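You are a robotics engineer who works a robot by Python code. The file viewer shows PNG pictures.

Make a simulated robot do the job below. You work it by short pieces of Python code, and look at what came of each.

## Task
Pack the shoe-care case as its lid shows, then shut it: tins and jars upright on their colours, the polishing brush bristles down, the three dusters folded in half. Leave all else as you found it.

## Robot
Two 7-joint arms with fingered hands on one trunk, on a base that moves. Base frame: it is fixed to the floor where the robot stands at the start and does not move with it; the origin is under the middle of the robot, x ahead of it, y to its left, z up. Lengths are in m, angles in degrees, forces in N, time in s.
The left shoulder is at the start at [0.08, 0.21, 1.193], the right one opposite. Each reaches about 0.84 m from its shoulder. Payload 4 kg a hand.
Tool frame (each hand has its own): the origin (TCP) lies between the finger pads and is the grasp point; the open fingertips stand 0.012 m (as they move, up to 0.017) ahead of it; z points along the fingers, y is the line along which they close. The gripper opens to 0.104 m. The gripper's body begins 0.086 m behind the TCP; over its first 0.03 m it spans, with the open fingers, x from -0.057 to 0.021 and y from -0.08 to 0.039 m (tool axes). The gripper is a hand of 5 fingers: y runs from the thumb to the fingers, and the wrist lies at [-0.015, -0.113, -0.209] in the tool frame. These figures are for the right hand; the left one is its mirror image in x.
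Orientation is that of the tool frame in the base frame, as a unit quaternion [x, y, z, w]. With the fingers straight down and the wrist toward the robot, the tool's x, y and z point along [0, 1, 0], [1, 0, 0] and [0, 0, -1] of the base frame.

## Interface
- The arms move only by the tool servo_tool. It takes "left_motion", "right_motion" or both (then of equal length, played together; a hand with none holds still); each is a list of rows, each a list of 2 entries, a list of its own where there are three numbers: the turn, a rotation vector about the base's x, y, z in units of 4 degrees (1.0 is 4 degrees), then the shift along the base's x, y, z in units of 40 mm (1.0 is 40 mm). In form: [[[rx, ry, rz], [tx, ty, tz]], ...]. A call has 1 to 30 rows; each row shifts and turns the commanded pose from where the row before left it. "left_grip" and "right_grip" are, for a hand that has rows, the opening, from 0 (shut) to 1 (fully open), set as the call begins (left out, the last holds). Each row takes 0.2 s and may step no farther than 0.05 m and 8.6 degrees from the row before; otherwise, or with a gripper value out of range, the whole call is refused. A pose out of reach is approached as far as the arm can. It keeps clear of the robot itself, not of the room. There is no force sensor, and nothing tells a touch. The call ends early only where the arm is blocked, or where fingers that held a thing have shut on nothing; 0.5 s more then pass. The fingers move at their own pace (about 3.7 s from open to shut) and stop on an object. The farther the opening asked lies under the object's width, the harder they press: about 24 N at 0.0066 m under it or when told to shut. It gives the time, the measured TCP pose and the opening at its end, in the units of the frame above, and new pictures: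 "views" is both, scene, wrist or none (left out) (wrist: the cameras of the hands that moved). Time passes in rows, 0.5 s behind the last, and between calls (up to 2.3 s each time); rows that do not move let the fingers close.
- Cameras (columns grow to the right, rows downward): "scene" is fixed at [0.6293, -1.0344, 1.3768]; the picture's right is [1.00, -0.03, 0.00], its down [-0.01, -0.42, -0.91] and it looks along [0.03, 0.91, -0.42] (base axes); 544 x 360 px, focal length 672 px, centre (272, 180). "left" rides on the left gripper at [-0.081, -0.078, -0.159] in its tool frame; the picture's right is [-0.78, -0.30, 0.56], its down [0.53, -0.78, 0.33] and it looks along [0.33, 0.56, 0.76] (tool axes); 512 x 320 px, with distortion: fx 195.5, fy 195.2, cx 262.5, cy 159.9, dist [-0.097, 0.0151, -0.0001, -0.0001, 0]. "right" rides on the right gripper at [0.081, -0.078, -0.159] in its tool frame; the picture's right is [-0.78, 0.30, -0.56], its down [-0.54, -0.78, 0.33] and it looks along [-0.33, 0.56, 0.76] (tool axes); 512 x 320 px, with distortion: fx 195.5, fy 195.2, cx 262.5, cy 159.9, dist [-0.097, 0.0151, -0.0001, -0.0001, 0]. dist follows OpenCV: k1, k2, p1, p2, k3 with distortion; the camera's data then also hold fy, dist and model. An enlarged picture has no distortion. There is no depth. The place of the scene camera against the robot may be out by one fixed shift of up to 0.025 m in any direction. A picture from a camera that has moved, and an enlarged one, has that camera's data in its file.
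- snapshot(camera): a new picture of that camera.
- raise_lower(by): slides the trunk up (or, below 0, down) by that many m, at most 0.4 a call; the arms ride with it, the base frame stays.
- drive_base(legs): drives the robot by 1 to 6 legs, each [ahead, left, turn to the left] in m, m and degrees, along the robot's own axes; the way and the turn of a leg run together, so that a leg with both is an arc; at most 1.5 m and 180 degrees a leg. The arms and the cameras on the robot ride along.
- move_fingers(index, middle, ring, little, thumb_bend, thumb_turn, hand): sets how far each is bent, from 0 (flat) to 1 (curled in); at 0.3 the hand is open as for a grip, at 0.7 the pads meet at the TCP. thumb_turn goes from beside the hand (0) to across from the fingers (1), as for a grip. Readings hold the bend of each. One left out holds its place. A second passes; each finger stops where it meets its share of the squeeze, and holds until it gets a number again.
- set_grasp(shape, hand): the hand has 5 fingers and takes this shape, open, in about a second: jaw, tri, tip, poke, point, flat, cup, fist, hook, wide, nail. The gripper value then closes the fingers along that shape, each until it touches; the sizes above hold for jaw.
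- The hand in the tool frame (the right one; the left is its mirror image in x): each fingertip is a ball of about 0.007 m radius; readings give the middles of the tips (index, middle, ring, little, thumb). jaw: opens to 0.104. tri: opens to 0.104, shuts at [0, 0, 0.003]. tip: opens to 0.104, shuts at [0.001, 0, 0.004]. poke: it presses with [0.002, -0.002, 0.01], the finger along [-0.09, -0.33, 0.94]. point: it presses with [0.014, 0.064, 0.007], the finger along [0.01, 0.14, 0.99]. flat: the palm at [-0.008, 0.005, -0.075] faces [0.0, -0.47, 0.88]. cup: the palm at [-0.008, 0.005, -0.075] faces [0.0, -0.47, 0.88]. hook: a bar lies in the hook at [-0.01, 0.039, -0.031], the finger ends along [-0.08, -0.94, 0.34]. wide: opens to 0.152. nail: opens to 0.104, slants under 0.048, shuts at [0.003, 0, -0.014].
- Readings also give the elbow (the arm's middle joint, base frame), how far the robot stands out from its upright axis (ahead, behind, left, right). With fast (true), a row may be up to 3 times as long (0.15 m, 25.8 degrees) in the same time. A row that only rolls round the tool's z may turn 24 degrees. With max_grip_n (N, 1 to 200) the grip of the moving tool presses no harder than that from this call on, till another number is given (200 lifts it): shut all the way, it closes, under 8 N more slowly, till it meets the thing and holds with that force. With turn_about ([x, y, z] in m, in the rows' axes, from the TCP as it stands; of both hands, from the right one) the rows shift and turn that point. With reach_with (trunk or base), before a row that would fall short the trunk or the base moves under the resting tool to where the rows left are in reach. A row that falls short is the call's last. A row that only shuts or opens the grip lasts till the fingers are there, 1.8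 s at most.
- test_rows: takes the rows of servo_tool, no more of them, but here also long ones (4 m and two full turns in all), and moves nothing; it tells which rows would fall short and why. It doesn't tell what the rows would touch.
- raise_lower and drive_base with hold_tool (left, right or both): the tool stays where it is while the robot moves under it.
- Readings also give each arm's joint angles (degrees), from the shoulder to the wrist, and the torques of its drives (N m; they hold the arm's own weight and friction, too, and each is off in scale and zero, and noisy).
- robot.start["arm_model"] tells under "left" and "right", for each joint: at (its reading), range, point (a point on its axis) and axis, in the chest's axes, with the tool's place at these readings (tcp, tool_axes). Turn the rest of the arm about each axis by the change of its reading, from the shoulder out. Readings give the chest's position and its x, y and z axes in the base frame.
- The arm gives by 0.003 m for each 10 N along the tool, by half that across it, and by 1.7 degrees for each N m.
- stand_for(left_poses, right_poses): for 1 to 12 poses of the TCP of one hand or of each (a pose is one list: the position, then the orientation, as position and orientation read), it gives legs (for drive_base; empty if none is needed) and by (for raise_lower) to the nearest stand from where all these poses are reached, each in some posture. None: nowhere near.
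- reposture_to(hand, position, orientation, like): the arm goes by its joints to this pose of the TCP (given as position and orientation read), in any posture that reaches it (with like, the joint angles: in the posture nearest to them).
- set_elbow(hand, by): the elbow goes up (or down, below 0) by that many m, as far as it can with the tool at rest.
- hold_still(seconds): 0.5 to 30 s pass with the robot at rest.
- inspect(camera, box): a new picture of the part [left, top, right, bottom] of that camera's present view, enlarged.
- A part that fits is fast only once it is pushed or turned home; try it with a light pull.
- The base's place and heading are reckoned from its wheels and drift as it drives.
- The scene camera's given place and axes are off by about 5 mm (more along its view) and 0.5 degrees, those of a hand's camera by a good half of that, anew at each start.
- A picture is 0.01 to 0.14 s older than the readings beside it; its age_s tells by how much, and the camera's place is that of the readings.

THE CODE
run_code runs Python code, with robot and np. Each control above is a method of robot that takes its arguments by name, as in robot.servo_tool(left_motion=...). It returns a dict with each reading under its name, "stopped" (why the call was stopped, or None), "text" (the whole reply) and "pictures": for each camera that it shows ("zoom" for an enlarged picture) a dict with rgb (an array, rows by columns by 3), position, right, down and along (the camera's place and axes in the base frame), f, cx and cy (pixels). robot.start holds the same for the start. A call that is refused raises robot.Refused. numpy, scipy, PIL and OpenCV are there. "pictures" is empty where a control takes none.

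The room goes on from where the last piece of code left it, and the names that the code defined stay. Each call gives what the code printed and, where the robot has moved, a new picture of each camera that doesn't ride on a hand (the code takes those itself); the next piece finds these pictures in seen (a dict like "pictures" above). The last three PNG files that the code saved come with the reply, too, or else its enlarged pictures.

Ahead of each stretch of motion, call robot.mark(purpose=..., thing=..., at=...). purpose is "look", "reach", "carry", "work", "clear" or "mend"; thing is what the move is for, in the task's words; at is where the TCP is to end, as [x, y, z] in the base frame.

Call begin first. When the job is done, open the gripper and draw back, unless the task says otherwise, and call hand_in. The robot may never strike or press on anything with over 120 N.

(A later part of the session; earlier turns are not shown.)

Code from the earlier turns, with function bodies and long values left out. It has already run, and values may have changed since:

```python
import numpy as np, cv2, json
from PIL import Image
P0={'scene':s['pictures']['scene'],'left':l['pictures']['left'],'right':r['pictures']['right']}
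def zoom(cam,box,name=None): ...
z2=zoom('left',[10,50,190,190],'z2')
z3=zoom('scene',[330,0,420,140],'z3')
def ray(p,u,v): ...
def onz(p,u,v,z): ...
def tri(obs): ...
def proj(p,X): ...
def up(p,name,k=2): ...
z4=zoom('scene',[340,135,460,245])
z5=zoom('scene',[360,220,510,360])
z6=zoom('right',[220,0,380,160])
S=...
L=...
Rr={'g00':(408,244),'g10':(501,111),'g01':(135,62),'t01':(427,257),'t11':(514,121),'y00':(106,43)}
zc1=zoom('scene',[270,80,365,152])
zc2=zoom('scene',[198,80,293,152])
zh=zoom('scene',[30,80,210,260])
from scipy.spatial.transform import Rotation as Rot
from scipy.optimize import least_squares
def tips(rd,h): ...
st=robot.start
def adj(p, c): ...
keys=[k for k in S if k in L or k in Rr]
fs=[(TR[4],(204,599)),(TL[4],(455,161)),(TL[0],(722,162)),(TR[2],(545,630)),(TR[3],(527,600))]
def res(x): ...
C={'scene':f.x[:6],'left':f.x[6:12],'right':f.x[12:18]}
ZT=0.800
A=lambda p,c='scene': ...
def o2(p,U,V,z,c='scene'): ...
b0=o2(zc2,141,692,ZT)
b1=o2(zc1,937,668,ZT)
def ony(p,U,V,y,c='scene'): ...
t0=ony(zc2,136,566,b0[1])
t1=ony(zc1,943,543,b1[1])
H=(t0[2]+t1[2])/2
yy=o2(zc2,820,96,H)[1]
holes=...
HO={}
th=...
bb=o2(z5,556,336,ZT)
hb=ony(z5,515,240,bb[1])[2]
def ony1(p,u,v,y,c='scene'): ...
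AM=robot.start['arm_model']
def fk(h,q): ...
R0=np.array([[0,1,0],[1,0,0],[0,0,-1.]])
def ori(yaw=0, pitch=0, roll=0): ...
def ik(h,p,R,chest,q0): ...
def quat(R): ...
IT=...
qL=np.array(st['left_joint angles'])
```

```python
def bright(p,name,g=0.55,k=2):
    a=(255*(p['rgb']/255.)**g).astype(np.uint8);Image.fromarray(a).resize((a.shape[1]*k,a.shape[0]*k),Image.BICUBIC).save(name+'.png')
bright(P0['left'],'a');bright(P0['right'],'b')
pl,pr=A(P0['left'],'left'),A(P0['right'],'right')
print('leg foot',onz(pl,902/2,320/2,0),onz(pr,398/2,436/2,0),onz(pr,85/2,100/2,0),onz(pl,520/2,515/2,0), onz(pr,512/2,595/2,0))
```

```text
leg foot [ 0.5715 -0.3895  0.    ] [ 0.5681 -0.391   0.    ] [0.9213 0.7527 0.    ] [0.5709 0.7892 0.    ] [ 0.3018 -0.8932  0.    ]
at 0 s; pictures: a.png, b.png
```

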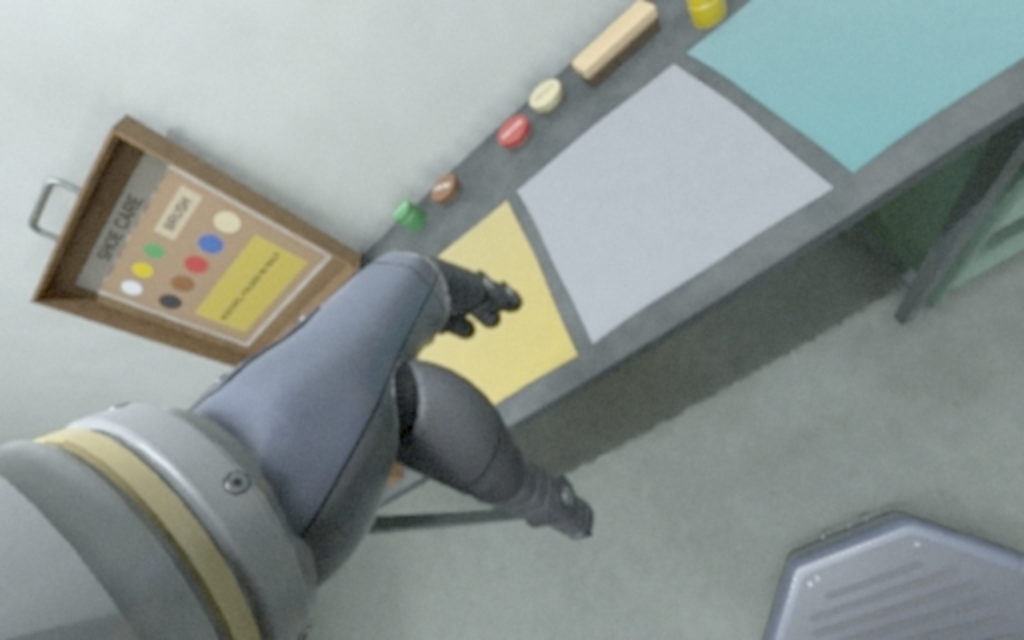

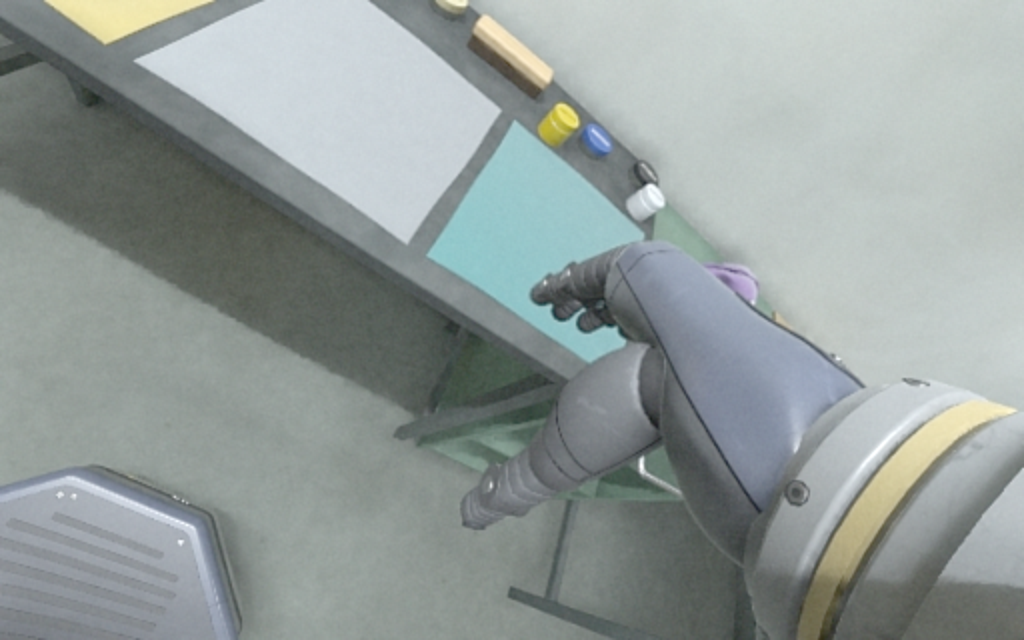

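```python
from scipy.interpolate import CubicSpline, PchipInterpolator
from scipy.spatial.transform import Slerp
RD=dict(st)
def upd(r):
    global RD
    if 'left_position' in r: RD=r
    return r
def pose(h):return np.array(RD[h+'_position'],float),Rot.from_quat(RD[h+'_orientation']).as_matrix()
def show(r=None):
    r=r or RD
    print('t',r['t'],'stopped',r['stopped'],'base',r['robot x, y, heading'],'chest',r['chest position'])
    for h in('left','right'):
        R=Rot.from_quat(r[h+'_orientation']).as_matrix()
        e=Rot.from_matrix(R@R0.T).as_euler('ZYX',degrees=True)*[1,-1,1]
        print(' ',h,r[h+'_position'],'ypr',e.round(1),'w',r[h+'_width'],'q',r[h+'_joint angles'],'elb',r[h+'_elbow'])
def dense(h,wps,rad=0.04,start=None):
    p0,Ra=start if start is not None else pose(h)
    P=[p0];Rs=[Ra]
    for w in wps:
        if isinstance(w,tuple) and len(w)==2: P.append(np.array(w[0],float));Rs.append(w[1])
        else: P.append(np.array(w,float));Rs.append(Rs[-1])
    P=np.array(P);rr=Rot.from_matrix(Rs)
    seg=np.array([max(np.linalg.norm(P[i+1]-P[i]),(rr[i+1]*rr[i].inv()).magnitude()*0.33,1e-6) for i in range(len(P)-1)])
    s=np.r_[0,np.cumsum(seg)];u=np.linspace(0,s[-1],600)
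    def at(x):return np.stack([np.interp(x,s,P[:,k]) for k in range(3)],-1)
    D=at(u)
    for i in range(1,len(P)-1):
        r=min(rad,seg[i-1]*.5,seg[i]*.5);m=(u>s[i]-r)&(u<s[i]+r);t=((u[m]-s[i]+r)/(2*r))[:,None]
        D[m]=(1-t)**2*at(s[i]-r)+2*t*(1-t)*P[i]+t*t*at(s[i]+r)
    return u,D,Slerp(s,rr)
def prof(n):
    w=np.ones(n)
    for i,k in enumerate((.4,.75)):
        if n>2*i+2: w[i]=min(w[i],k)
    for i,k in enumerate((.3,.55,.8)):
        if n>2*i+1: w[n-1-i]=min(w[n-1-i],k)
    return np.r_[0,np.cumsum(w)]/w.sum()
def nrows(L,v):
    n=1
    while L*np.diff(prof(n)).max()>v:n+=1
    return n
def mkrows(d,n):
    u,D,sl=d;x=np.clip(prof(n)*u[-1],0,u[-1]*(1-1e-12))
    P=np.stack([np.interp(x,u,D[:,k]) for k in range(3)],1);Rr_=sl(x)
    return [[list(map(float,np.degrees((Rr_[i+1]*Rr_[i].inv()).as_rotvec())/4)),list(map(float,(P[i+1]-P[i])/.04))] for i in range(n)]
Z=[[0,0,0],[0,0,0]]
def plan(left=None,right=None,v=.045,n=None,rad=.04,pre=0,post=0,ldelay=0,rdelay=0):
    ds={h:dense(h,w,rad) for h,w in(('left',left),('right',right)) if w is not None}
    dl={'left':ldelay,'right':rdelay}
    N=n or max(nrows(d[0][-1],v)+dl[h] for h,d in ds.items())
    return {h+'_motion':[Z]*(pre+dl[h])+mkrows(d,N-dl[h])+[Z]*post for h,d in ds.items()}
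def go(left=None,right=None,v=.045,n=None,rad=.04,pre=0,post=0,ldelay=0,rdelay=0,test=False,quiet=False,**kw):
    m=plan(left,right,v,n,rad,pre,post,ldelay,rdelay)
    if test:
        t=robot.test_rows(**m);print(len(list(m.values())[0]),'rows:',t['text']);return t
    r=upd(robot.servo_tool(**m,**kw))
    if not quiet or r['stopped']:show(r)
    return r
def snap(c):return robot.snapshot(camera=c)['pictures'][c]
robot.mark(purpose='reach',thing='black polish tin and white cream jar',at=[0.924,-0.374,0.815])
upd(robot.drive_base(legs=[[0.25,-0.25,0]]))
upd(robot.set_grasp(shape='tri',hand='right'));upd(robot.set_grasp(shape='tri',hand='left'));show()
print(RD['right_fingertips'],RD['left_fingertips'],RD['right_bend'],RD['stands out'])
P1={c:snap(c) for c in('left','right','scene')};RD1=RD
up(P1['left'],'a');up(P1['right'],'b')
```

```text
t 4.5 stopped None base [0.251, -0.2514, -0.0] chest [0.2544, -0.2499, 1.193]
  left [0.6983, -0.1444, 0.9825] ypr [ 0.  -0.1  0.2] w 0.102 q [-67.1, 47.6, 58.2, 119.7, -41.9, -98.1, -20.2] elb [0.4, -0.243, 0.983]
  right [0.6689, -0.4699, 0.9425] ypr [ 0.1 -0.2  0.1] w 0.102 q [67.5, 38.6, -72.9, 128.1, 28.3, -97.4, 28.8] elb [0.385, -0.635, 0.955]
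[[0.0087, 0.0582, 0.003], [-0.009, 0.0588, 0.004], [-0.0254, -0.0074, -0.0551], [-0.0367, -0.0079, -0.0621], [0.0, -0.0598, 0.001]] [[-0.0093, 0.0582, 0.003], [0.0091, 0.0591, 0.004], [0.0259, -0.0078, -0.0504], [0.0368, -0.0101, -0.0554], [0.0008, -0.0594, 0.0025]] [0.31, 0.3, 0.95, 0.96, 0.3, 0.97] [0.52, 0.27, 0.3, 0.46]
at 5 s; pictures: scene, a.png, b.png
```

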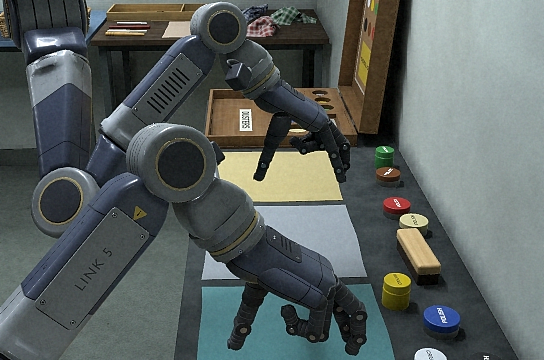

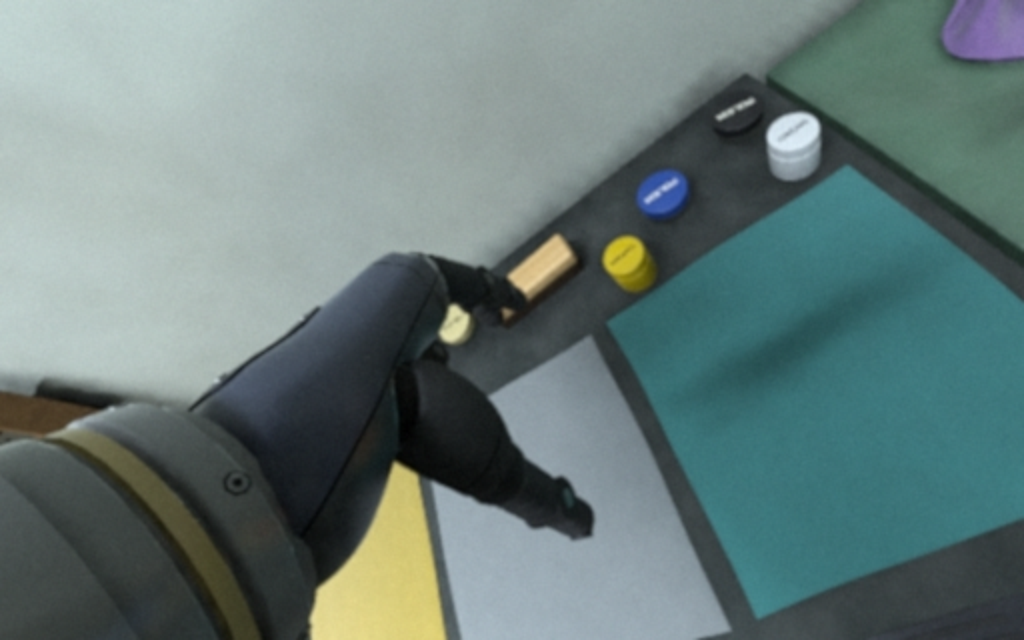

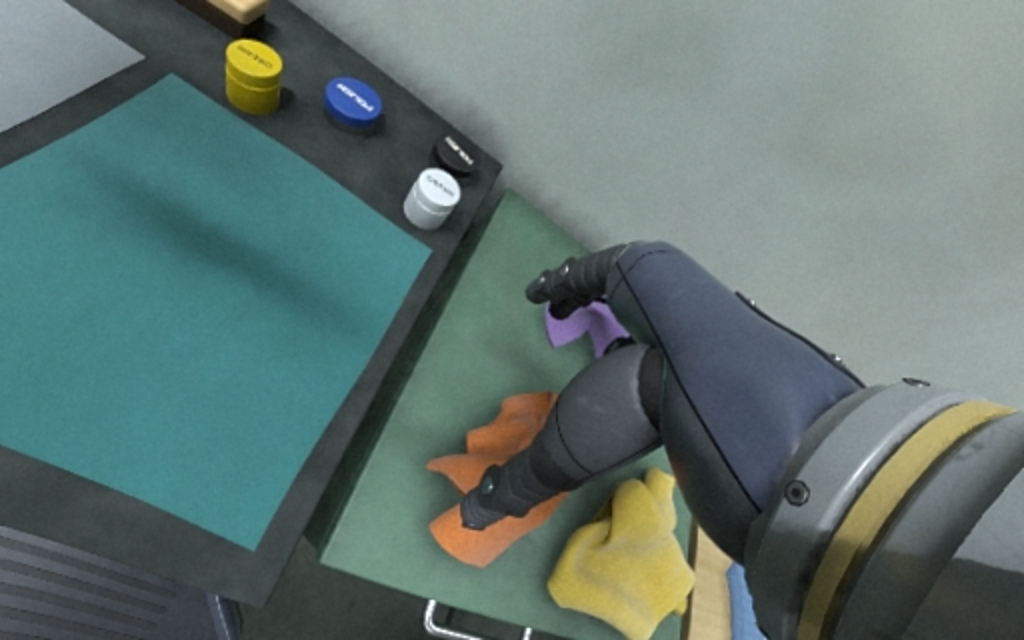

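```python
from scipy.ndimage import map_coordinates, gaussian_filter
from scipy.spatial import ConvexHull
CAM0={}
def zat(cam,X,half=0.05,base=None):
    b=base or snap(cam);b=A(b,cam)
    c=proj(b,X)[0];d=np.linalg.norm(np.array(X)-b['position']);w=b['f']*half/d
    W,Hh=b['rgb'].shape[1],b['rgb'].shape[0]
    if cam!='scene':
        q=proj(b,np.array(X)+half*np.r_[np.eye(3),-np.eye(3)]);w=np.abs(q-c).max()
    wx=w*W/Hh
    box=[max(0,c[0]-wx),max(0,c[1]-w),min(W,c[0]+wx),min(Hh,c[1]+w)]
    p=zoom(cam,[int(round(x)) for x in box]);p['cam']=cam;return p
def circ(c,r,z,n=72,a0=0,a1=360):
    a=np.radians(np.linspace(a0,a1,n,endpoint=(a1-a0)<360));return np.c_[c[0]+r*np.cos(a),c[1]+r*np.sin(a),np.full(n,z)]
def hullpts(p,X):
    uv=proj(p,X);h=ConvexHull(uv).vertices;return uv[h]
def resamp(poly,n=90):
    q=np.r_[poly,poly[:1]];s=np.r_[0,np.cumsum(np.linalg.norm(np.diff(q,axis=0),axis=1))]
    def at(t):t=t%s[-1];return np.c_[np.interp(t,s,q[:,0]),np.interp(t,s,q[:,1])]
    t=np.linspace(0,s[-1],n,endpoint=False);P=at(t);T=at(t+2)-at(t-2);T/=np.linalg.norm(T,axis=1)[:,None]
    N=np.c_[T[:,1],-T[:,0]]
    if ((P-P.mean(0))*N).sum()<0:N=-N
    return P,N
def edges(p,P,N,w,sig=1.0):
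    key='_g%.1f'%sig
    if key not in p:p[key]=gaussian_filter(np.sqrt(p['rgb'].astype(float)/255)*255,(sig,sig,0))
    im=p[key];t=np.arange(-w,w+.01,.25);T=np.c_[-N[:,1],N[:,0]];prof_=0
    for k in(-2,-1,0,1,2):
        Q=P[:,None]+t[None,:,None]*N[:,None]+k*T[:,None]
        prof_=prof_+np.stack([map_coordinates(im[...,c],[Q[...,1]-.5,Q[...,0]-.5],order=1,mode='nearest') for c in range(3)],-1)/5
    g=np.linalg.norm(prof_[:,4:]-prof_[:,:-4],axis=-1);tt=t[2:-2]
    i=(g*np.exp(-.5*(tt/w)**2)).argmax(1);s=g[np.arange(len(P)),i];E=P+tt[i][:,None]*N
    ok=(i>0)&(i<len(tt)-1)&(s>2.0)&(E[:,0]>2)&(E[:,1]>2)&(E[:,0]<im.shape[1]-2)&(E[:,1]<im.shape[0]-2)
    return E,ok,s
def sdist(poly,E):
    a=poly;b=np.roll(poly,-1,0);T=b-a;Ln=np.linalg.norm(T,axis=1);m=Ln>1e-9;a=a[m];T=T[m]/Ln[m][:,None];N=np.c_[T[:,1],-T[:,0]]
    if ((a-a.mean(0))*N).sum()<0:N=-N
    return ((E[:,None]-a[None])*N[None]).sum(-1).max(1)
def fitsil(pics,model,x0,ws=(14,8,4,3),prior=None,mask=None):
    x=np.array(x0,float)
    for w in ws:
        Es=[]
        for p in pics:
            q=A(p,p['cam']);P,N=resamp(hullpts(q,model(x)));E,ok,s=edges(p,P,N,w)
            if mask is not None: ok&=mask(p,E)
            Es.append((q,E[ok]))
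        def r(y):
            o=np.concatenate([sdist(hullpts(q,model(y)),E) for q,E in Es])
            return o if prior is None else np.r_[o,(y-np.array(x0))/np.array(prior)]
        f=least_squares(r,x,loss='cauchy',f_scale=max(w/5,.7),x_scale=.001,diff_step=None);x=f.x
    o=r(x)
    return x,Es,(len(o),round(float(np.mean(np.abs(o)<1)),2))
def draw(p,polys=(),pts=(),k=2,g=.75):
    a=(255*(p['rgb']/255.)**g).astype(np.uint8);a=cv2.resize(a,None,fx=k,fy=k,interpolation=cv2.INTER_CUBIC)
    for i,pl_ in enumerate(polys):cv2.polylines(a,[np.round((pl_*k-.5)*16).astype(np.int32)],True,[(255,0,255),(0,255,255),(255,128,0)][i%3],1,cv2.LINE_AA,4)
    for E in pts:
        for e in E:cv2.circle(a,(int(e[0]*k),int(e[1]*k)),1,(0,255,0),-1)
    return a
def sheet(ims,name,cols=2):
    h=max(i.shape[0] for i in ims);w=max(i.shape[1] for i in ims);rows=(len(ims)+cols-1)//cols;cols=min(cols,len(ims))
    S_=np.zeros((h*rows,w*cols,3),np.uint8)
    for n,i in enumerate(ims):S_[n//cols*h:n//cols*h+i.shape[0],n%cols*w:n%cols*w+i.shape[1]]=i
    Image.fromarray(S_).save(name+'.png')
def rcyl(c,r,z0,z1,b=.0015):
    return np.r_[circ(c,r,z0),circ(c,r,z1-b),circ(c,r-.3*b,z1-.3*b),circ(c,r-b,z1)]
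ims=[]
zs=zat('scene',[.89,-.269,.815],.04)
x,Es,q=fitsil([zs],lambda x:rcyl(x,x[2],ZT+x[3],ZT+.0215),[.889,-.268,.0255,.011]);print('blue lid',x,q)
ims.append(draw(zs,[hullpts(Es[0][0],rcyl(x,x[2],ZT+x[3],ZT+.0215)),hullpts(Es[0][0],circ(x,.0248,ZT))],[Es[0][1]]))
zs2=zat('scene',[.839,-.205,.82],.04)
jm=lambda x:np.r_[rcyl(x,x[2]-.0005,ZT+.02,ZT+x[3]),circ(x,x[2],ZT+.001),circ(x,x[2]-.001,ZT),circ(x,x[2],ZT+.026)]
x,Es,q=fitsil([zs2],jm,[.8385,-.205,.0203,.039]);print('yellow',x,q)
ims.append(draw(zs2,[hullpts(Es[0][0],jm(x))],[Es[0][1]]))
sheet(ims,'a',1)
```

```text
blue lid [ 0.8896 -0.267   0.025   0.0104] (90, 0.98)
yellow [ 0.8385 -0.2057  0.0199  0.0409] (90, 0.96)
at 5 s; pictures: a.png
```

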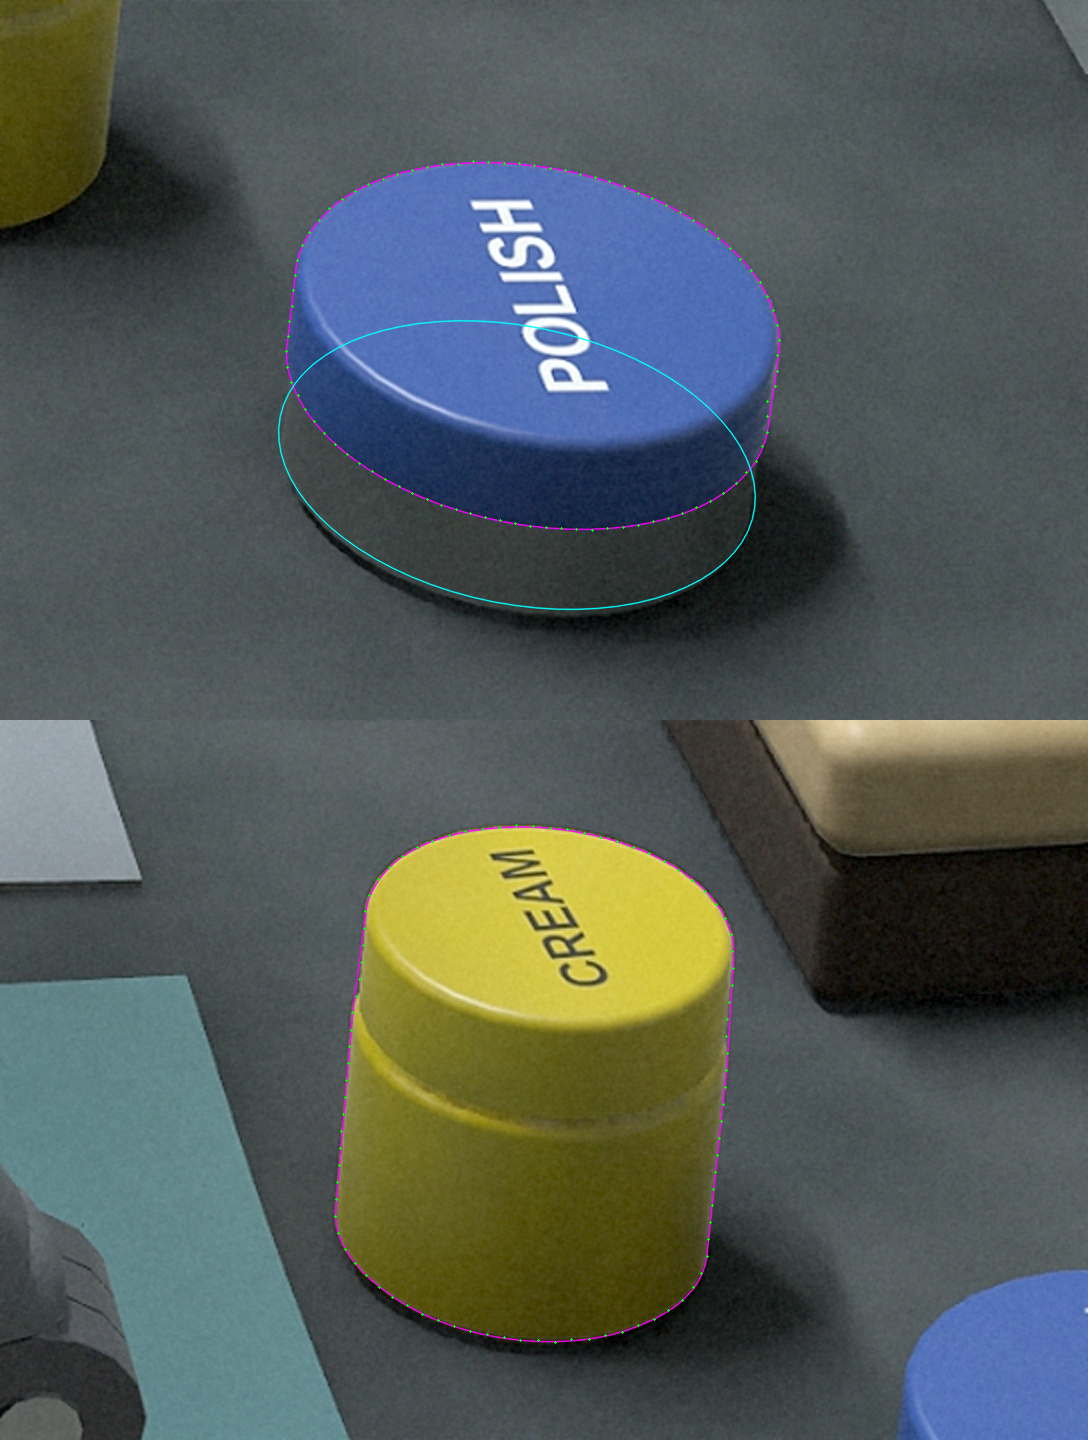

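```python
TH=.022;JH=.041
def tinm(x,z=None):
    z=ZT if z is None else z
    return rcyl(x,.025,z+.0108,z+TH)
def jarm(x,z=None):
    z=ZT if z is None else z
    return np.r_[rcyl(x,.0194,z+.02,z+JH),circ(x,.02,z+.0012),circ(x,.0189,z),circ(x,.02,z+.026)]
JARS=('white','yellow','green')
OBS=[]
def meas(name,cams,c0,ws=(20,12,6,4,3),save=True):
    m=jarm if name in JARS else tinm;out={}
    for cam in cams:
        p=zat(cam,[c0[0],c0[1],ZT+.018],.04)
        x,Es,q=fitsil([p],m,c0[:2],ws);out[cam]=x;print(name,cam,x,q)
        IMS.append(draw(p,[hullpts(Es[0][0],m(x))],[Es[0][1]],k=1))
        OBS.append(dict(name=name,cam=cam,p={k:v for k,v in p.items() if k[0]!='_' and k!='rgb'},E=Es[0][1],t=RD['t'],base=RD['robot x, y, heading']))
    return out
IMS=[]
for n in('yellow','blue','white','black'):meas(n,('left','right'),np.array(IT[n]))
sheet(IMS,'a',2)
```

```text
yellow left [ 0.8387 -0.2085] (90, 0.68)
yellow right [ 0.8403 -0.2072] (88, 0.6)
blue left [ 0.8904 -0.2727] (90, 0.84)
blue right [ 0.8919 -0.2708] (90, 0.82)
white left [ 0.8447 -0.3818] (90, 0.74)
white right [ 0.8458 -0.381 ] (89, 0.67)
black left [ 0.9202 -0.3759] (90, 0.93)
black right [ 0.9219 -0.3743] (87, 0.86)
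at 5 s; pictures: a.png
```

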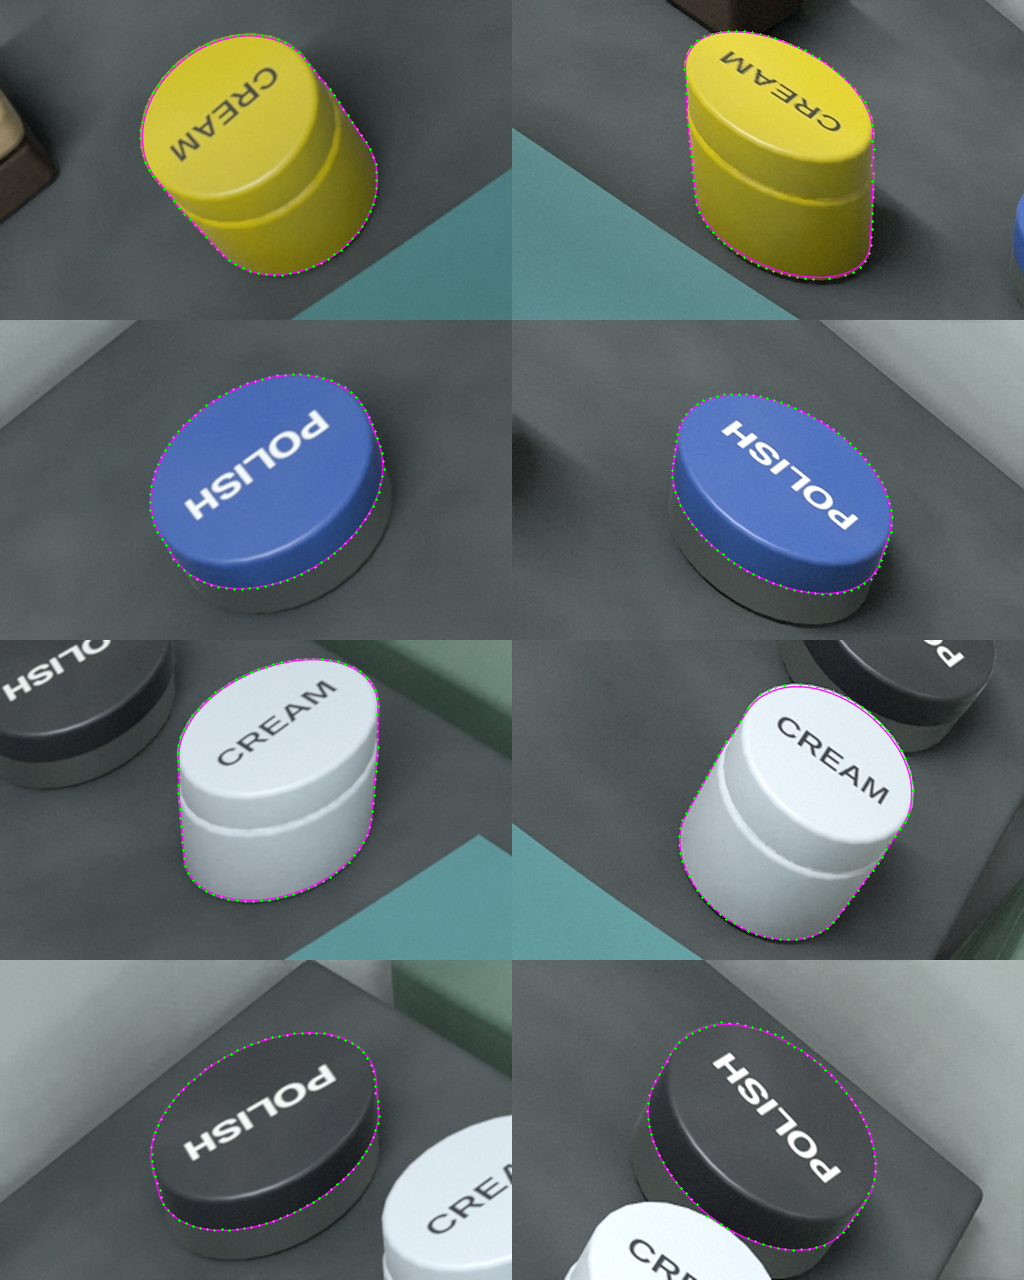

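```python
JH=.042
pb=A(OBS[-1]['p'],'right');print('wall',onz(pb,191,0,ZT),onz(pb,470,230,ZT))
robot.mark(purpose='reach',thing='black polish tin',at=[0.921,-0.375,0.823])
w=[((.84,-.42,.93),ori(-25)),((.914,-.375,.885),ori(-35))]
t=go(right=w,test=True)
go(right=w,right_grip=0.6)
print(RD['right_fingertips'])
IMS=[];m=meas('black',('right',),np.array([.921,-.375]));m=meas('white',('right','left'),np.array([.845,-.381]));sheet(IMS,'a',2)
p=snap('right');up(p,'b');zz=zoom('scene',[400,220,544,360]);up(zz,'c')
```

```text
wall [ 0.9758 -0.3389  0.8   ] [ 0.977  -0.4221  0.8   ]
9 rows: every row is in reach
right fingertips at the last pose, as now bent (base frame): [[0.966, -0.4, 0.883], [0.956, -0.416, 0.882], [0.893, -0.391, 0.941], [0.885, -0.4, 0.948], [0.864, -0.34, 0.884]]
t 7.6 stopped None base [0.251, -0.2514, -0.0] chest [0.2554, -0.2493, 1.1932]
  left [0.6984, -0.144, 0.9824] ypr [ 0.  -0.1  0.1] w 0.102 q [-67.3, 47.6, 58.2, 119.9, -41.9, -98.1, -20.2] elb [0.399, -0.243, 0.983]
  right [0.9131, -0.374, 0.8859] ypr [-35.    0.    0.3] w 0.0612 q [8.5, 60.9, -56.8, 58.3, 12.5, -86.5, 71.0] elb [0.584, -0.513, 1.038]
[[0.0086, 0.0377, 0.0035], [-0.0088, 0.0383, 0.0043], [-0.0254, -0.0074, -0.0551], [-0.036, -0.0085, -0.0617], [-0.0004, -0.0384, 0.0024]]
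black right [ 0.9205 -0.3765] (89, 0.73)
white right [ 0.8453 -0.3825] (77, 0.96)
white left [ 0.8442 -0.3815] (90, 1.0)
at 8 s; pictures: scene, a.png, b.png, c.png
```

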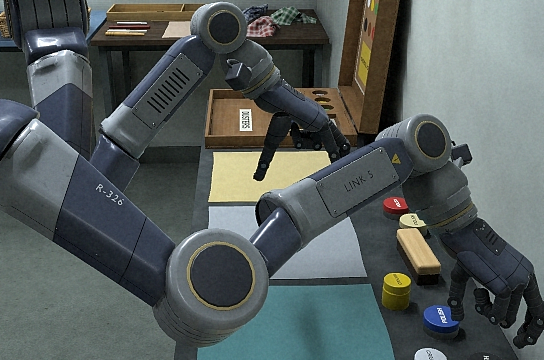

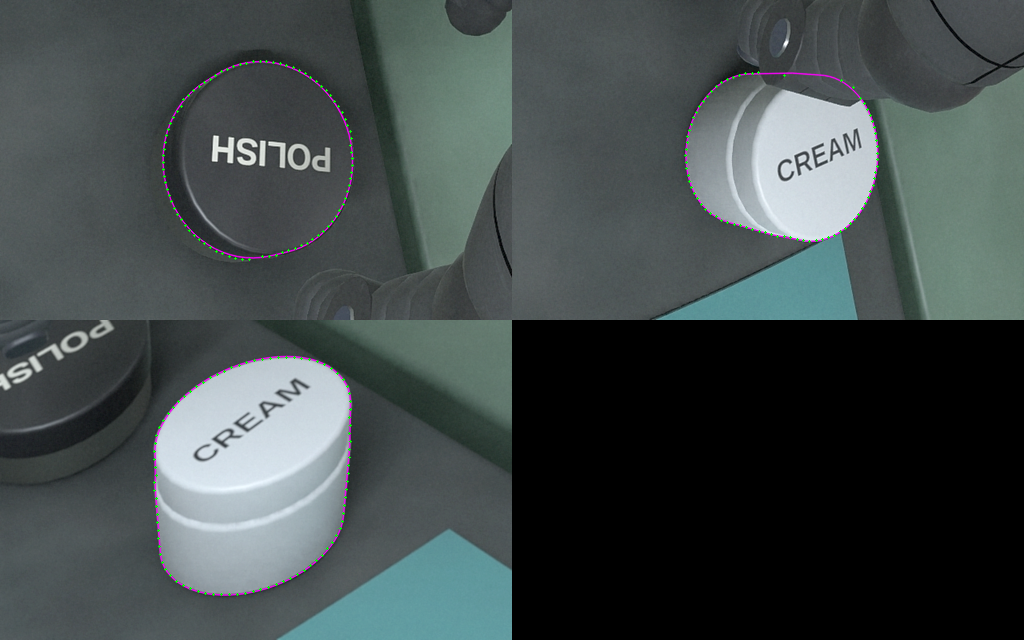

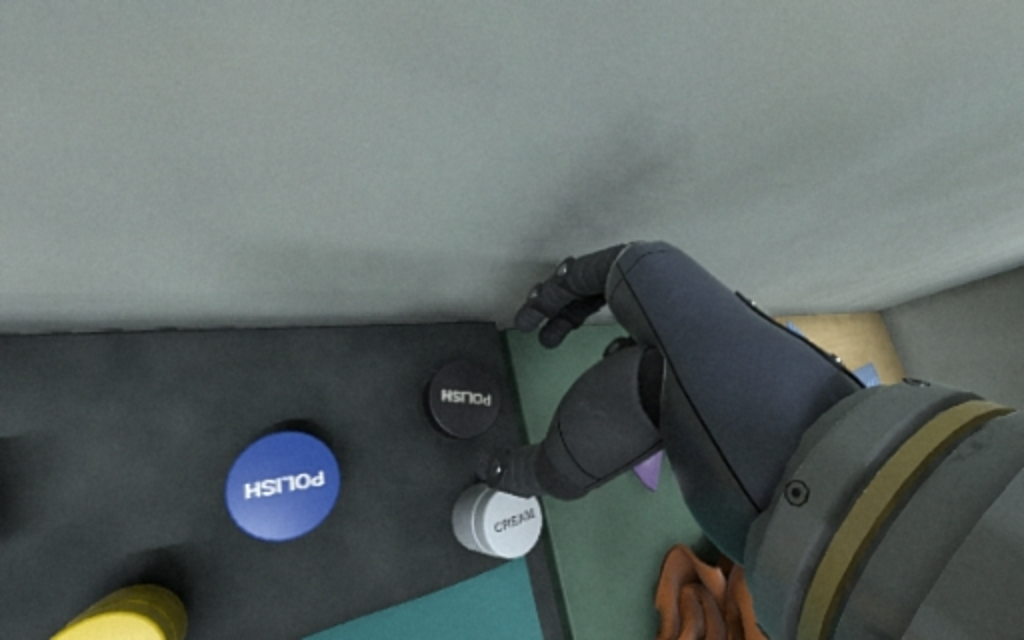

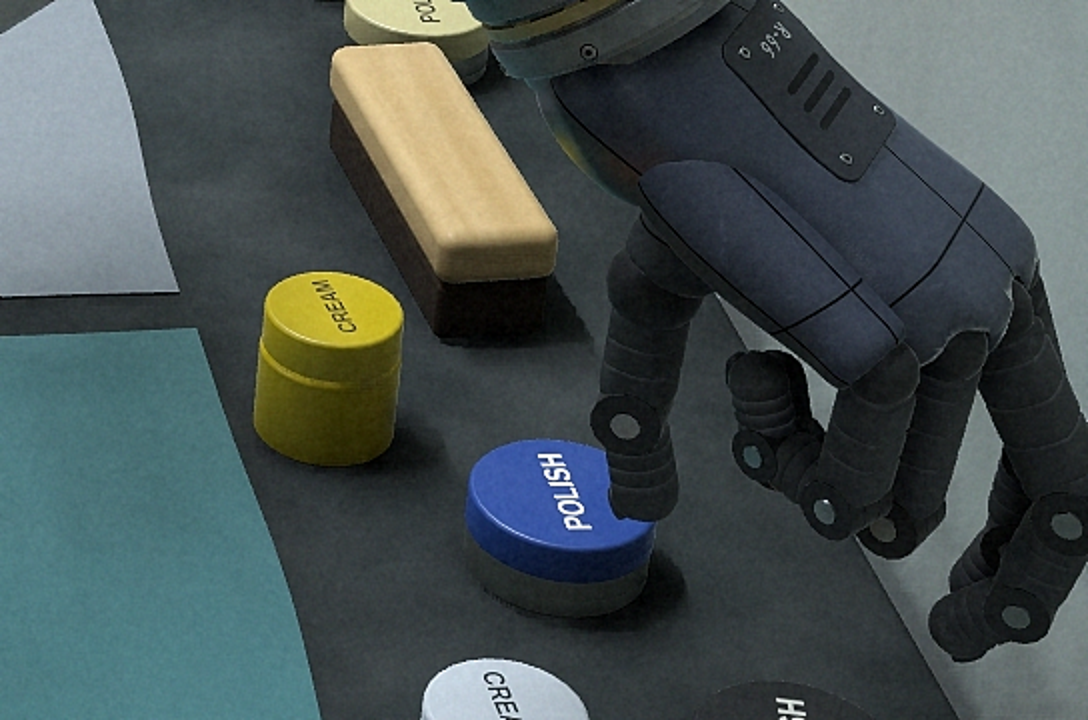

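```python
p_,R_=pose('right');pz=A(zz)
print('tips proj',proj(pz,tips(RD,'right'))*2)
for nm,U,V,xo in(('mid tip',957,630,-.009),('mid DIP',1017,617,-.018),('mid PIP',1066,523,-.020),('thumb IP',624,426,-.010),('little PIP',824,512,-.05),('ring PIP',884,530,-.036)):
    o,d=ray(pz,U/2,V/2);o2_=R_.T@(o-p_);d2=R_.T@d;X=o2_+d2*(xo-o2_[0])/d2[0];print(nm,X,p_+R_@X)
pr=A(p,'right');print('wall/table',[onz(pr,u/2,v/2,ZT) for u,v in((20,335),(250,329),(490,321))])
print('tips in hand cam',proj(pr,tips(RD,'right'))*2)
zi=zoom('right',[215,120,335,260]);a=draw(zi,[hullpts(A(zi,'right'),t+.007*np.random.default_rng(0).normal(size=(400,3))/np.linalg.norm(np.random.default_rng(0).normal(size=(400,3)),axis=1)[:,None]) for t in tips(RD,'right')[[0,1,4]]]);sheet([a],'a')
```

```text
tips proj [[986.0406 587.8696]
 [968.0592 632.3091]
 [780.0537 385.4029]
 [764.2293 382.1667]
 [651.127  494.1129]]
mid tip [-0.009   0.0359  0.0046] [ 0.9374 -0.402   0.8813]
mid DIP [-0.018   0.049  -0.0108] [ 0.9429 -0.4169  0.8966]
mid PIP [-0.02    0.0551 -0.04  ] [ 0.9467 -0.4221  0.9258]
thumb IP [-0.01   -0.0444 -0.0206] [ 0.8709 -0.3568  0.9065]
little PIP [-0.05    0.0113 -0.0438] [ 0.8935 -0.4216  0.9295]
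ring PIP [-0.036   0.0215 -0.0344] [ 0.91   -0.4159  0.9201]
wall/table [array([ 0.9747, -0.1664,  0.8   ]), array([ 0.9757, -0.2605,  0.8   ]), array([ 0.9789, -0.4185,  0.8   ])]
tips in hand cam [[525.9186 323.0317]
 [549.2971 339.0192]
 [639.4518 407.5538]
 [669.1268 418.9487]
 [493.1056 464.37  ]]
at 8 s; pictures: a.png
```

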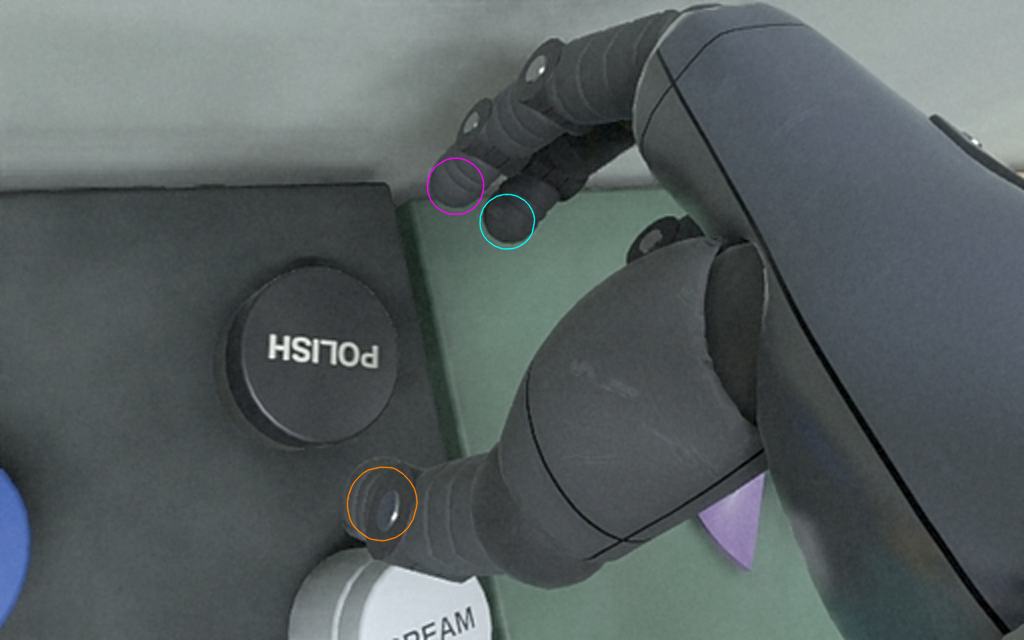

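```python
STAND=1
BASES={0:np.array([0,0.]),1:np.array([.25,-.25])}
BO=[]   # bundle observations
def slim(p):return {k:v for k,v in p.items() if k[0]!='_' and k!='rgb'}
def assoc(q,X,E):
    uv=proj(q,X);h=ConvexHull(uv).vertices;a=uv[h];b=np.roll(a,-1,0);Xa=X[h];Xb=np.roll(Xa,-1,0)
    T=b-a;t=np.clip(((E[:,None]-a[None])*T[None]).sum(-1)/np.maximum((T*T).sum(-1),1e-12),0,1)
    d=np.linalg.norm(E[:,None]-a[None]-t[...,None]*T[None],axis=-1);j=d.argmin(1);tt=t[np.arange(len(E)),j]
    N=np.c_[T[j,1],-T[j,0]];N/=np.linalg.norm(N,axis=1)[:,None]
    return Xa[j]+tt[:,None]*(Xb[j]-Xa[j]),N,d.min(1)
def addsil(name,p,cam,X,org,E,stand,t,lev='T',sig=.0003):
    q=A(p,cam);Xm,N,d=assoc(q,X,E);m=d<2.0
    pxs=q['f']/((np.array(org)-q['position'])@q['along'])
    BO.append(dict(k='s',name=name,cam=cam,p=slim(p),off=Xm[m]-org,N=N[m],E=E[m],stand=stand,t=t,lev=lev,s=sig*pxs*np.sqrt(m.sum()/8)))
def addpt(name,p,cam,uv,stand,t,s,lev='T',dz=0.):
    BO.append(dict(k='s',name=name,cam=cam,p=slim(p),off=np.array([[0,0,dz]]*2),N=np.eye(2),E=np.array([uv,uv],float),stand=stand,t=t,lev=lev,s=s))
def addtip(p,cam,X,uv,stand,t,s):
    BO.append(dict(k='f',cam=cam,p=slim(p),X=np.array(X),E=np.array(uv,float),stand=stand,t=t,s=s))
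LM={k:np.array(v) for k,v in IT.items()};LEV={'T':.802,'D':.833};OD={0:np.zeros(3),1:np.zeros(3)}
def w2o(X,s,od=None):
    od=OD[s] if od is None else od;X=np.array(X,float);Y=X.copy();d=X[...,:2]-BASES[s];c,sn=np.cos(od[2]),np.sin(od[2])
    Y[...,0]=BASES[s][0]+od[0]+c*d[...,0]-sn*d[...,1];Y[...,1]=BASES[s][1]+od[1]+sn*d[...,0]+c*d[...,1];return Y
def o2w(X,s,od=None):
    od=OD[s] if od is None else od;X=np.array(X,float);Y=X.copy();d=X[...,:2]-BASES[s]-od[:2];c,sn=np.cos(od[2]),np.sin(od[2])
    Y[...,0]=BASES[s][0]+c*d[...,0]+sn*d[...,1];Y[...,1]=BASES[s][1]-sn*d[...,0]+c*d[...,1];return Y
def bundle(verbose=True):
    global ZT,ZD
    names=sorted({o['name'] for o in BO if o['k']=='s'});stands=sorted({o['stand'] for o in BO if o['stand']>0})
    poses=sorted({(o['cam'],o['t']) for o in BO if o['cam']!='scene' and o['k']=='s'})
    ci={'scene':0,'left':6,'right':12};ni={n:20+2*i for i,n in enumerate(names)};k=20+2*len(names);si={s:k+3*i for i,s in enumerate(stands)};k+=3*len(stands);pi={s:k+6*i for i,s in enumerate(poses)};k+=6*len(poses)
    x0=np.zeros(k);pr_=np.full(k,1.);mu=np.zeros(k)
    for c in ci:x0[ci[c]:ci[c]+6]=C[c];pr_[ci[c]:ci[c]+6]=[.015]*3+[.008]*3 if c=='scene' else [.002,.002,.003]+[.004]*3
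    x0[18]=LEV['T'];x0[19]=LEV['D']-LEV['T'];mu[18]=.8;mu[19]=.031;pr_[19]=.0005
    for n in names:x0[ni[n]:ni[n]+2]=mu[ni[n]:ni[n]+2]=LM[n][:2]
    for s in stands:x0[si[s]:si[s]+3]=OD[s];pr_[si[s]:si[s]+3]=[.02,.02,.03]
    for s in poses:pr_[pi[s]:pi[s]+6]=[.0004]*3+[.001]*3
    def one(o,x):
        c=x[ci[o['cam']]:ci[o['cam']]+6];s=o['stand'];od=x[si[s]:si[s]+3] if s>0 else np.zeros(3)
        if o['k']=='f':
            X=o2w(o['X'],s,od) if o['cam']=='scene' else o['X'];return (proj(adj(o['p'],c),X)[0]-o['E'])/o['s']
        X=np.r_[x[ni[o['name']]:ni[o['name']]+2],x[18]+(x[19] if o['lev']=='D' else 0)]+o['off']
        if o['cam']!='scene':X=w2o(X,s,od);j=pi[(o['cam'],o['t'])];c=c+x[j:j+6]
        return ((proj(adj(o['p'],c),X)-o['E'])*o['N']).sum(1)/o['s']
    def idx(o):
        I=list(range(ci[o['cam']],ci[o['cam']]+6));s=o['stand']
        if s>0:I+=range(si[s],si[s]+3)
        if o['k']=='s':
            I+=[18,19,ni[o['name']],ni[o['name']]+1]
            if o['cam']!='scene':j=pi[(o['cam'],o['t'])];I+=range(j,j+6)
        return I
    x=x0.copy()
    for it in range(5):
        Hs=np.diag(1/pr_**2);g=(x-mu)/pr_**2;chi=[]
        for o in BO:
            r=one(o,x);I=idx(o);J=np.zeros((len(r),len(I)))
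            for a,i in enumerate(I):y=x.copy();y[i]+=1e-6;J[:,a]=(one(o,y)-r)/1e-6
            c2=r@r;chi.append(c2);w=1/(1+c2/20) if it>1 else 1
            Hs[np.ix_(I,I)]+=w*J.T@J;g[I]+=w*J.T@r
        x=x-np.linalg.solve(Hs,g)
    sd=np.sqrt(np.diag(np.linalg.inv(Hs)))
    for c in ci:C[c]=x[ci[c]:ci[c]+6].copy()
    LEV['T']=ZT=x[18];LEV['D']=ZD=x[18]+x[19]
    for n in names:LM[n]=x[ni[n]:ni[n]+2].copy()
    for s in stands:OD[s]=x[si[s]:si[s]+3].copy()
    if verbose:
        for c in ci:print(c,C[c],sd[ci[c]:ci[c]+3])
        print('ZT %.4f +-%.4f ZD %.4f'%(ZT,sd[18],ZD),'OD',OD[STAND],'bad',[(o.get('name'),o['cam'],o['t'],round(c,1)) for o,c in zip(BO,chi) if c>10])
for k in keys:
    LM[k]=onz(A(P0['scene']),S[k][0]/2,S[k][1]/2,.802)[:2]
    addpt(k,P0['scene'],'scene',np.array(S[k])/2,0,0,.6,dz=.001)
    if k in L:addpt(k,P0['left'],'left',np.array(L[k])/2,0,0,.8,dz=.001)
    if k in Rr:addpt(k,P0['right'],'right',np.array(Rr[k])/2,0,0,.8,dz=.001)
for X,uv in fs:addtip(zh,'scene',X,np.array(uv)/2,0,0,2.5)
TT=tips(RD,'right')
addtip(zz,'scene',TT[1],(957/2,632/2),1,RD['t'],3);addtip(zz,'scene',TT[4],(643/2,492/2),1,RD['t'],4)
addtip(zi,'right',TT[0],(456/2,183/2),1,RD['t'],1.5);addtip(zi,'right',TT[1],(508/2,218/2),1,RD['t'],1.5);addtip(zi,'right',TT[4],(380/2,497/2),1,RD['t'],3)
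for o in OBS:
    m=jarm if o['name'] in JARS else tinm;q=A(o['p'],o['cam'])
    f=least_squares(lambda y:sdist(hullpts(q,m(y)),o['E']),IT[o['name']],loss='cauchy',x_scale=.001)
    addsil(o['name'],o['p'],o['cam'],m(f.x),np.r_[f.x,ZT],o['E'],1,o['t'])
def meas(name,cams,c0=None,ws=(20,12,6,4,3),add=True):
    m=jarm if name in JARS else tinm;out={}
    for cam in cams:
        c=c0 if c0 is not None else (LM[name] if cam=='scene' else w2o(LM[name],STAND))
        p=zat(cam,[c[0],c[1],ZT+.018],.04)
        x,Es,q=fitsil([p],m,c[:2],ws);out[cam]=x;print(name,cam,x,q)
        IMS.append(draw(p,[hullpts(Es[0][0],m(x))],[Es[0][1]],k=1))
        if add and q[1]*q[0]>35:addsil(name,p,cam,m(x),np.r_[x,ZT],Es[0][1],STAND,RD['t'])
    return out
IMS=[]
for n in('yellow','blue'):meas(n,('scene','right'))
for n in('green','brown','red'):meas(n,('scene',))
sheet(IMS,'a',2)
bundle()
print({n:w2o(LM[n],1) for n in('black','white','blue','yellow')})
o,d=ray(A(zi,'right'),538/2,68/2);o2_=R_.T@(o-p_);d2=R_.T@d
for xo in(.018,.021,.024):print(o2_+d2*(xo-o2_[0])/d2[0])
```

```text
yellow scene [ 0.8385 -0.2057] (69, 0.83)
yellow right [ 0.8389 -0.2094] (37, 1.0)
blue scene [ 0.8895 -0.2676] (81, 0.93)
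blue right [ 0.8901 -0.2734] (90, 0.77)
green scene [0.9128 0.2994] (32, 0.47)
brown scene [0.9064 0.2163] (30, 0.6)
red scene [0.8966 0.0771] (77, 0.96)
scene [ 0.0028 -0.0088  0.0021  0.001   0.0019  0.0008] [0.0039 0.003  0.003 ]
left [-0.0013 -0.0024 -0.0029 -0.0016  0.0007  0.0004] [0.0011 0.001  0.001 ]
right [-0.0013  0.0012 -0.0039 -0.0027  0.0006  0.0001] [0.0006 0.0006 0.0008]
ZT 0.8008 +-0.0007 ZD 0.8318 OD [-0.0016 -0.0032  0.0032] bad [('blue', 'right', 4.5, np.float64(11.4)), ('yellow', 'scene', 7.6, np.float64(16.4)), ('blue', 'right', 7.6, np.float64(12.2))]
{'black': array([ 0.9194, -0.3751]), 'white': array([ 0.8441, -0.3812]), 'blue': array([ 0.8894, -0.2719]), 'yellow': array([ 0.8381, -0.2082])}
[ 0.018   0.0466 -0.0365]
[ 0.021   0.0406 -0.0423]
[ 0.024   0.0347 -0.0481]
at 8 s; pictures: a.png
```

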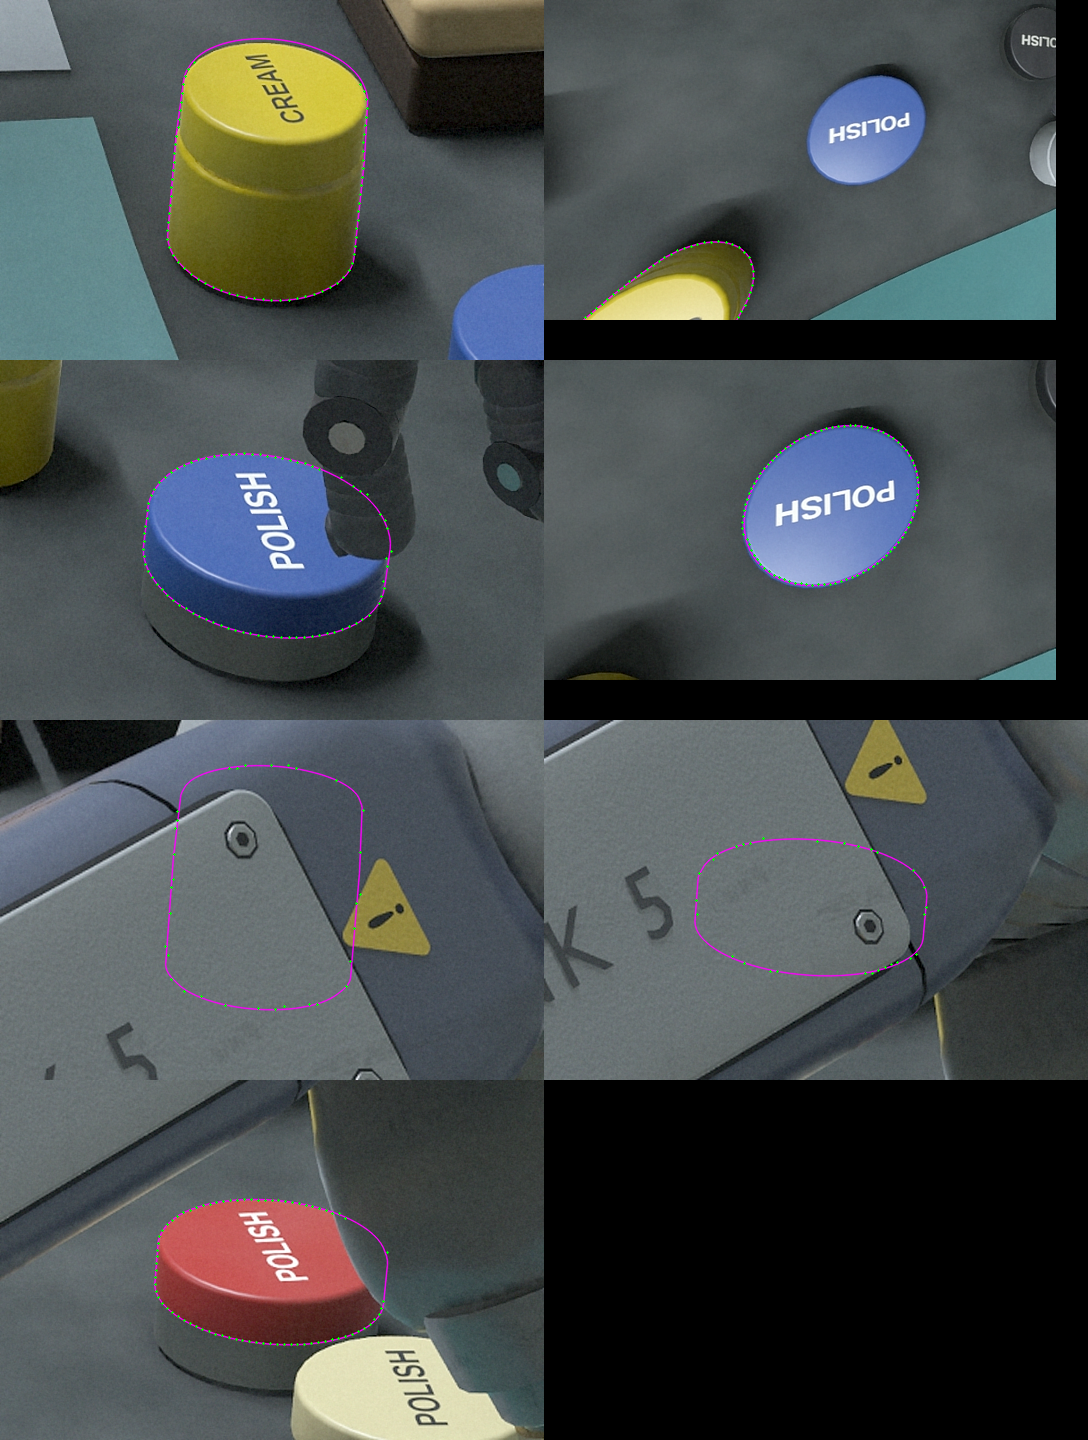

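```python
BO[:]=[o for o in BO if not(o.get('name') in('blue','black') and o['cam']=='right' and o['t']>7) and not(o.get('name')=='yellow' and o['cam']=='scene')]
bundle()
b=w2o(LM['black'],1);print(b)
R=ori(-47)
tg=np.r_[b,ZT+.0195]-R@[0,.0005,0]
w=[(tg+[0,0,.03],R),(tg,R)]
go(right=w,v=.022,test=True)
```

```text
scene [-0.0006 -0.0091  0.0065  0.0009  0.0044 -0.0016] [0.004  0.003  0.0033]
left [-0.0008 -0.0021 -0.0037 -0.0013 -0.0019 -0.0006] [0.0011 0.001  0.0011]
right [-0.0013  0.0013 -0.0042 -0.0017  0.001   0.0006] [0.0006 0.0006 0.0009]
ZT 0.8012 +-0.0007 ZD 0.8322 OD [ 0.0003 -0.0057  0.0041] bad []
[ 0.92   -0.3747]
7 rows: every row is in reach
right fingertips at the last pose, as now bent (base frame): [[0.952, -0.396, 0.817], [0.939, -0.409, 0.817], [0.897, -0.386, 0.876], [0.888, -0.393, 0.883], [0.893, -0.346, 0.818]]
at 8 s; pictures: scene
```

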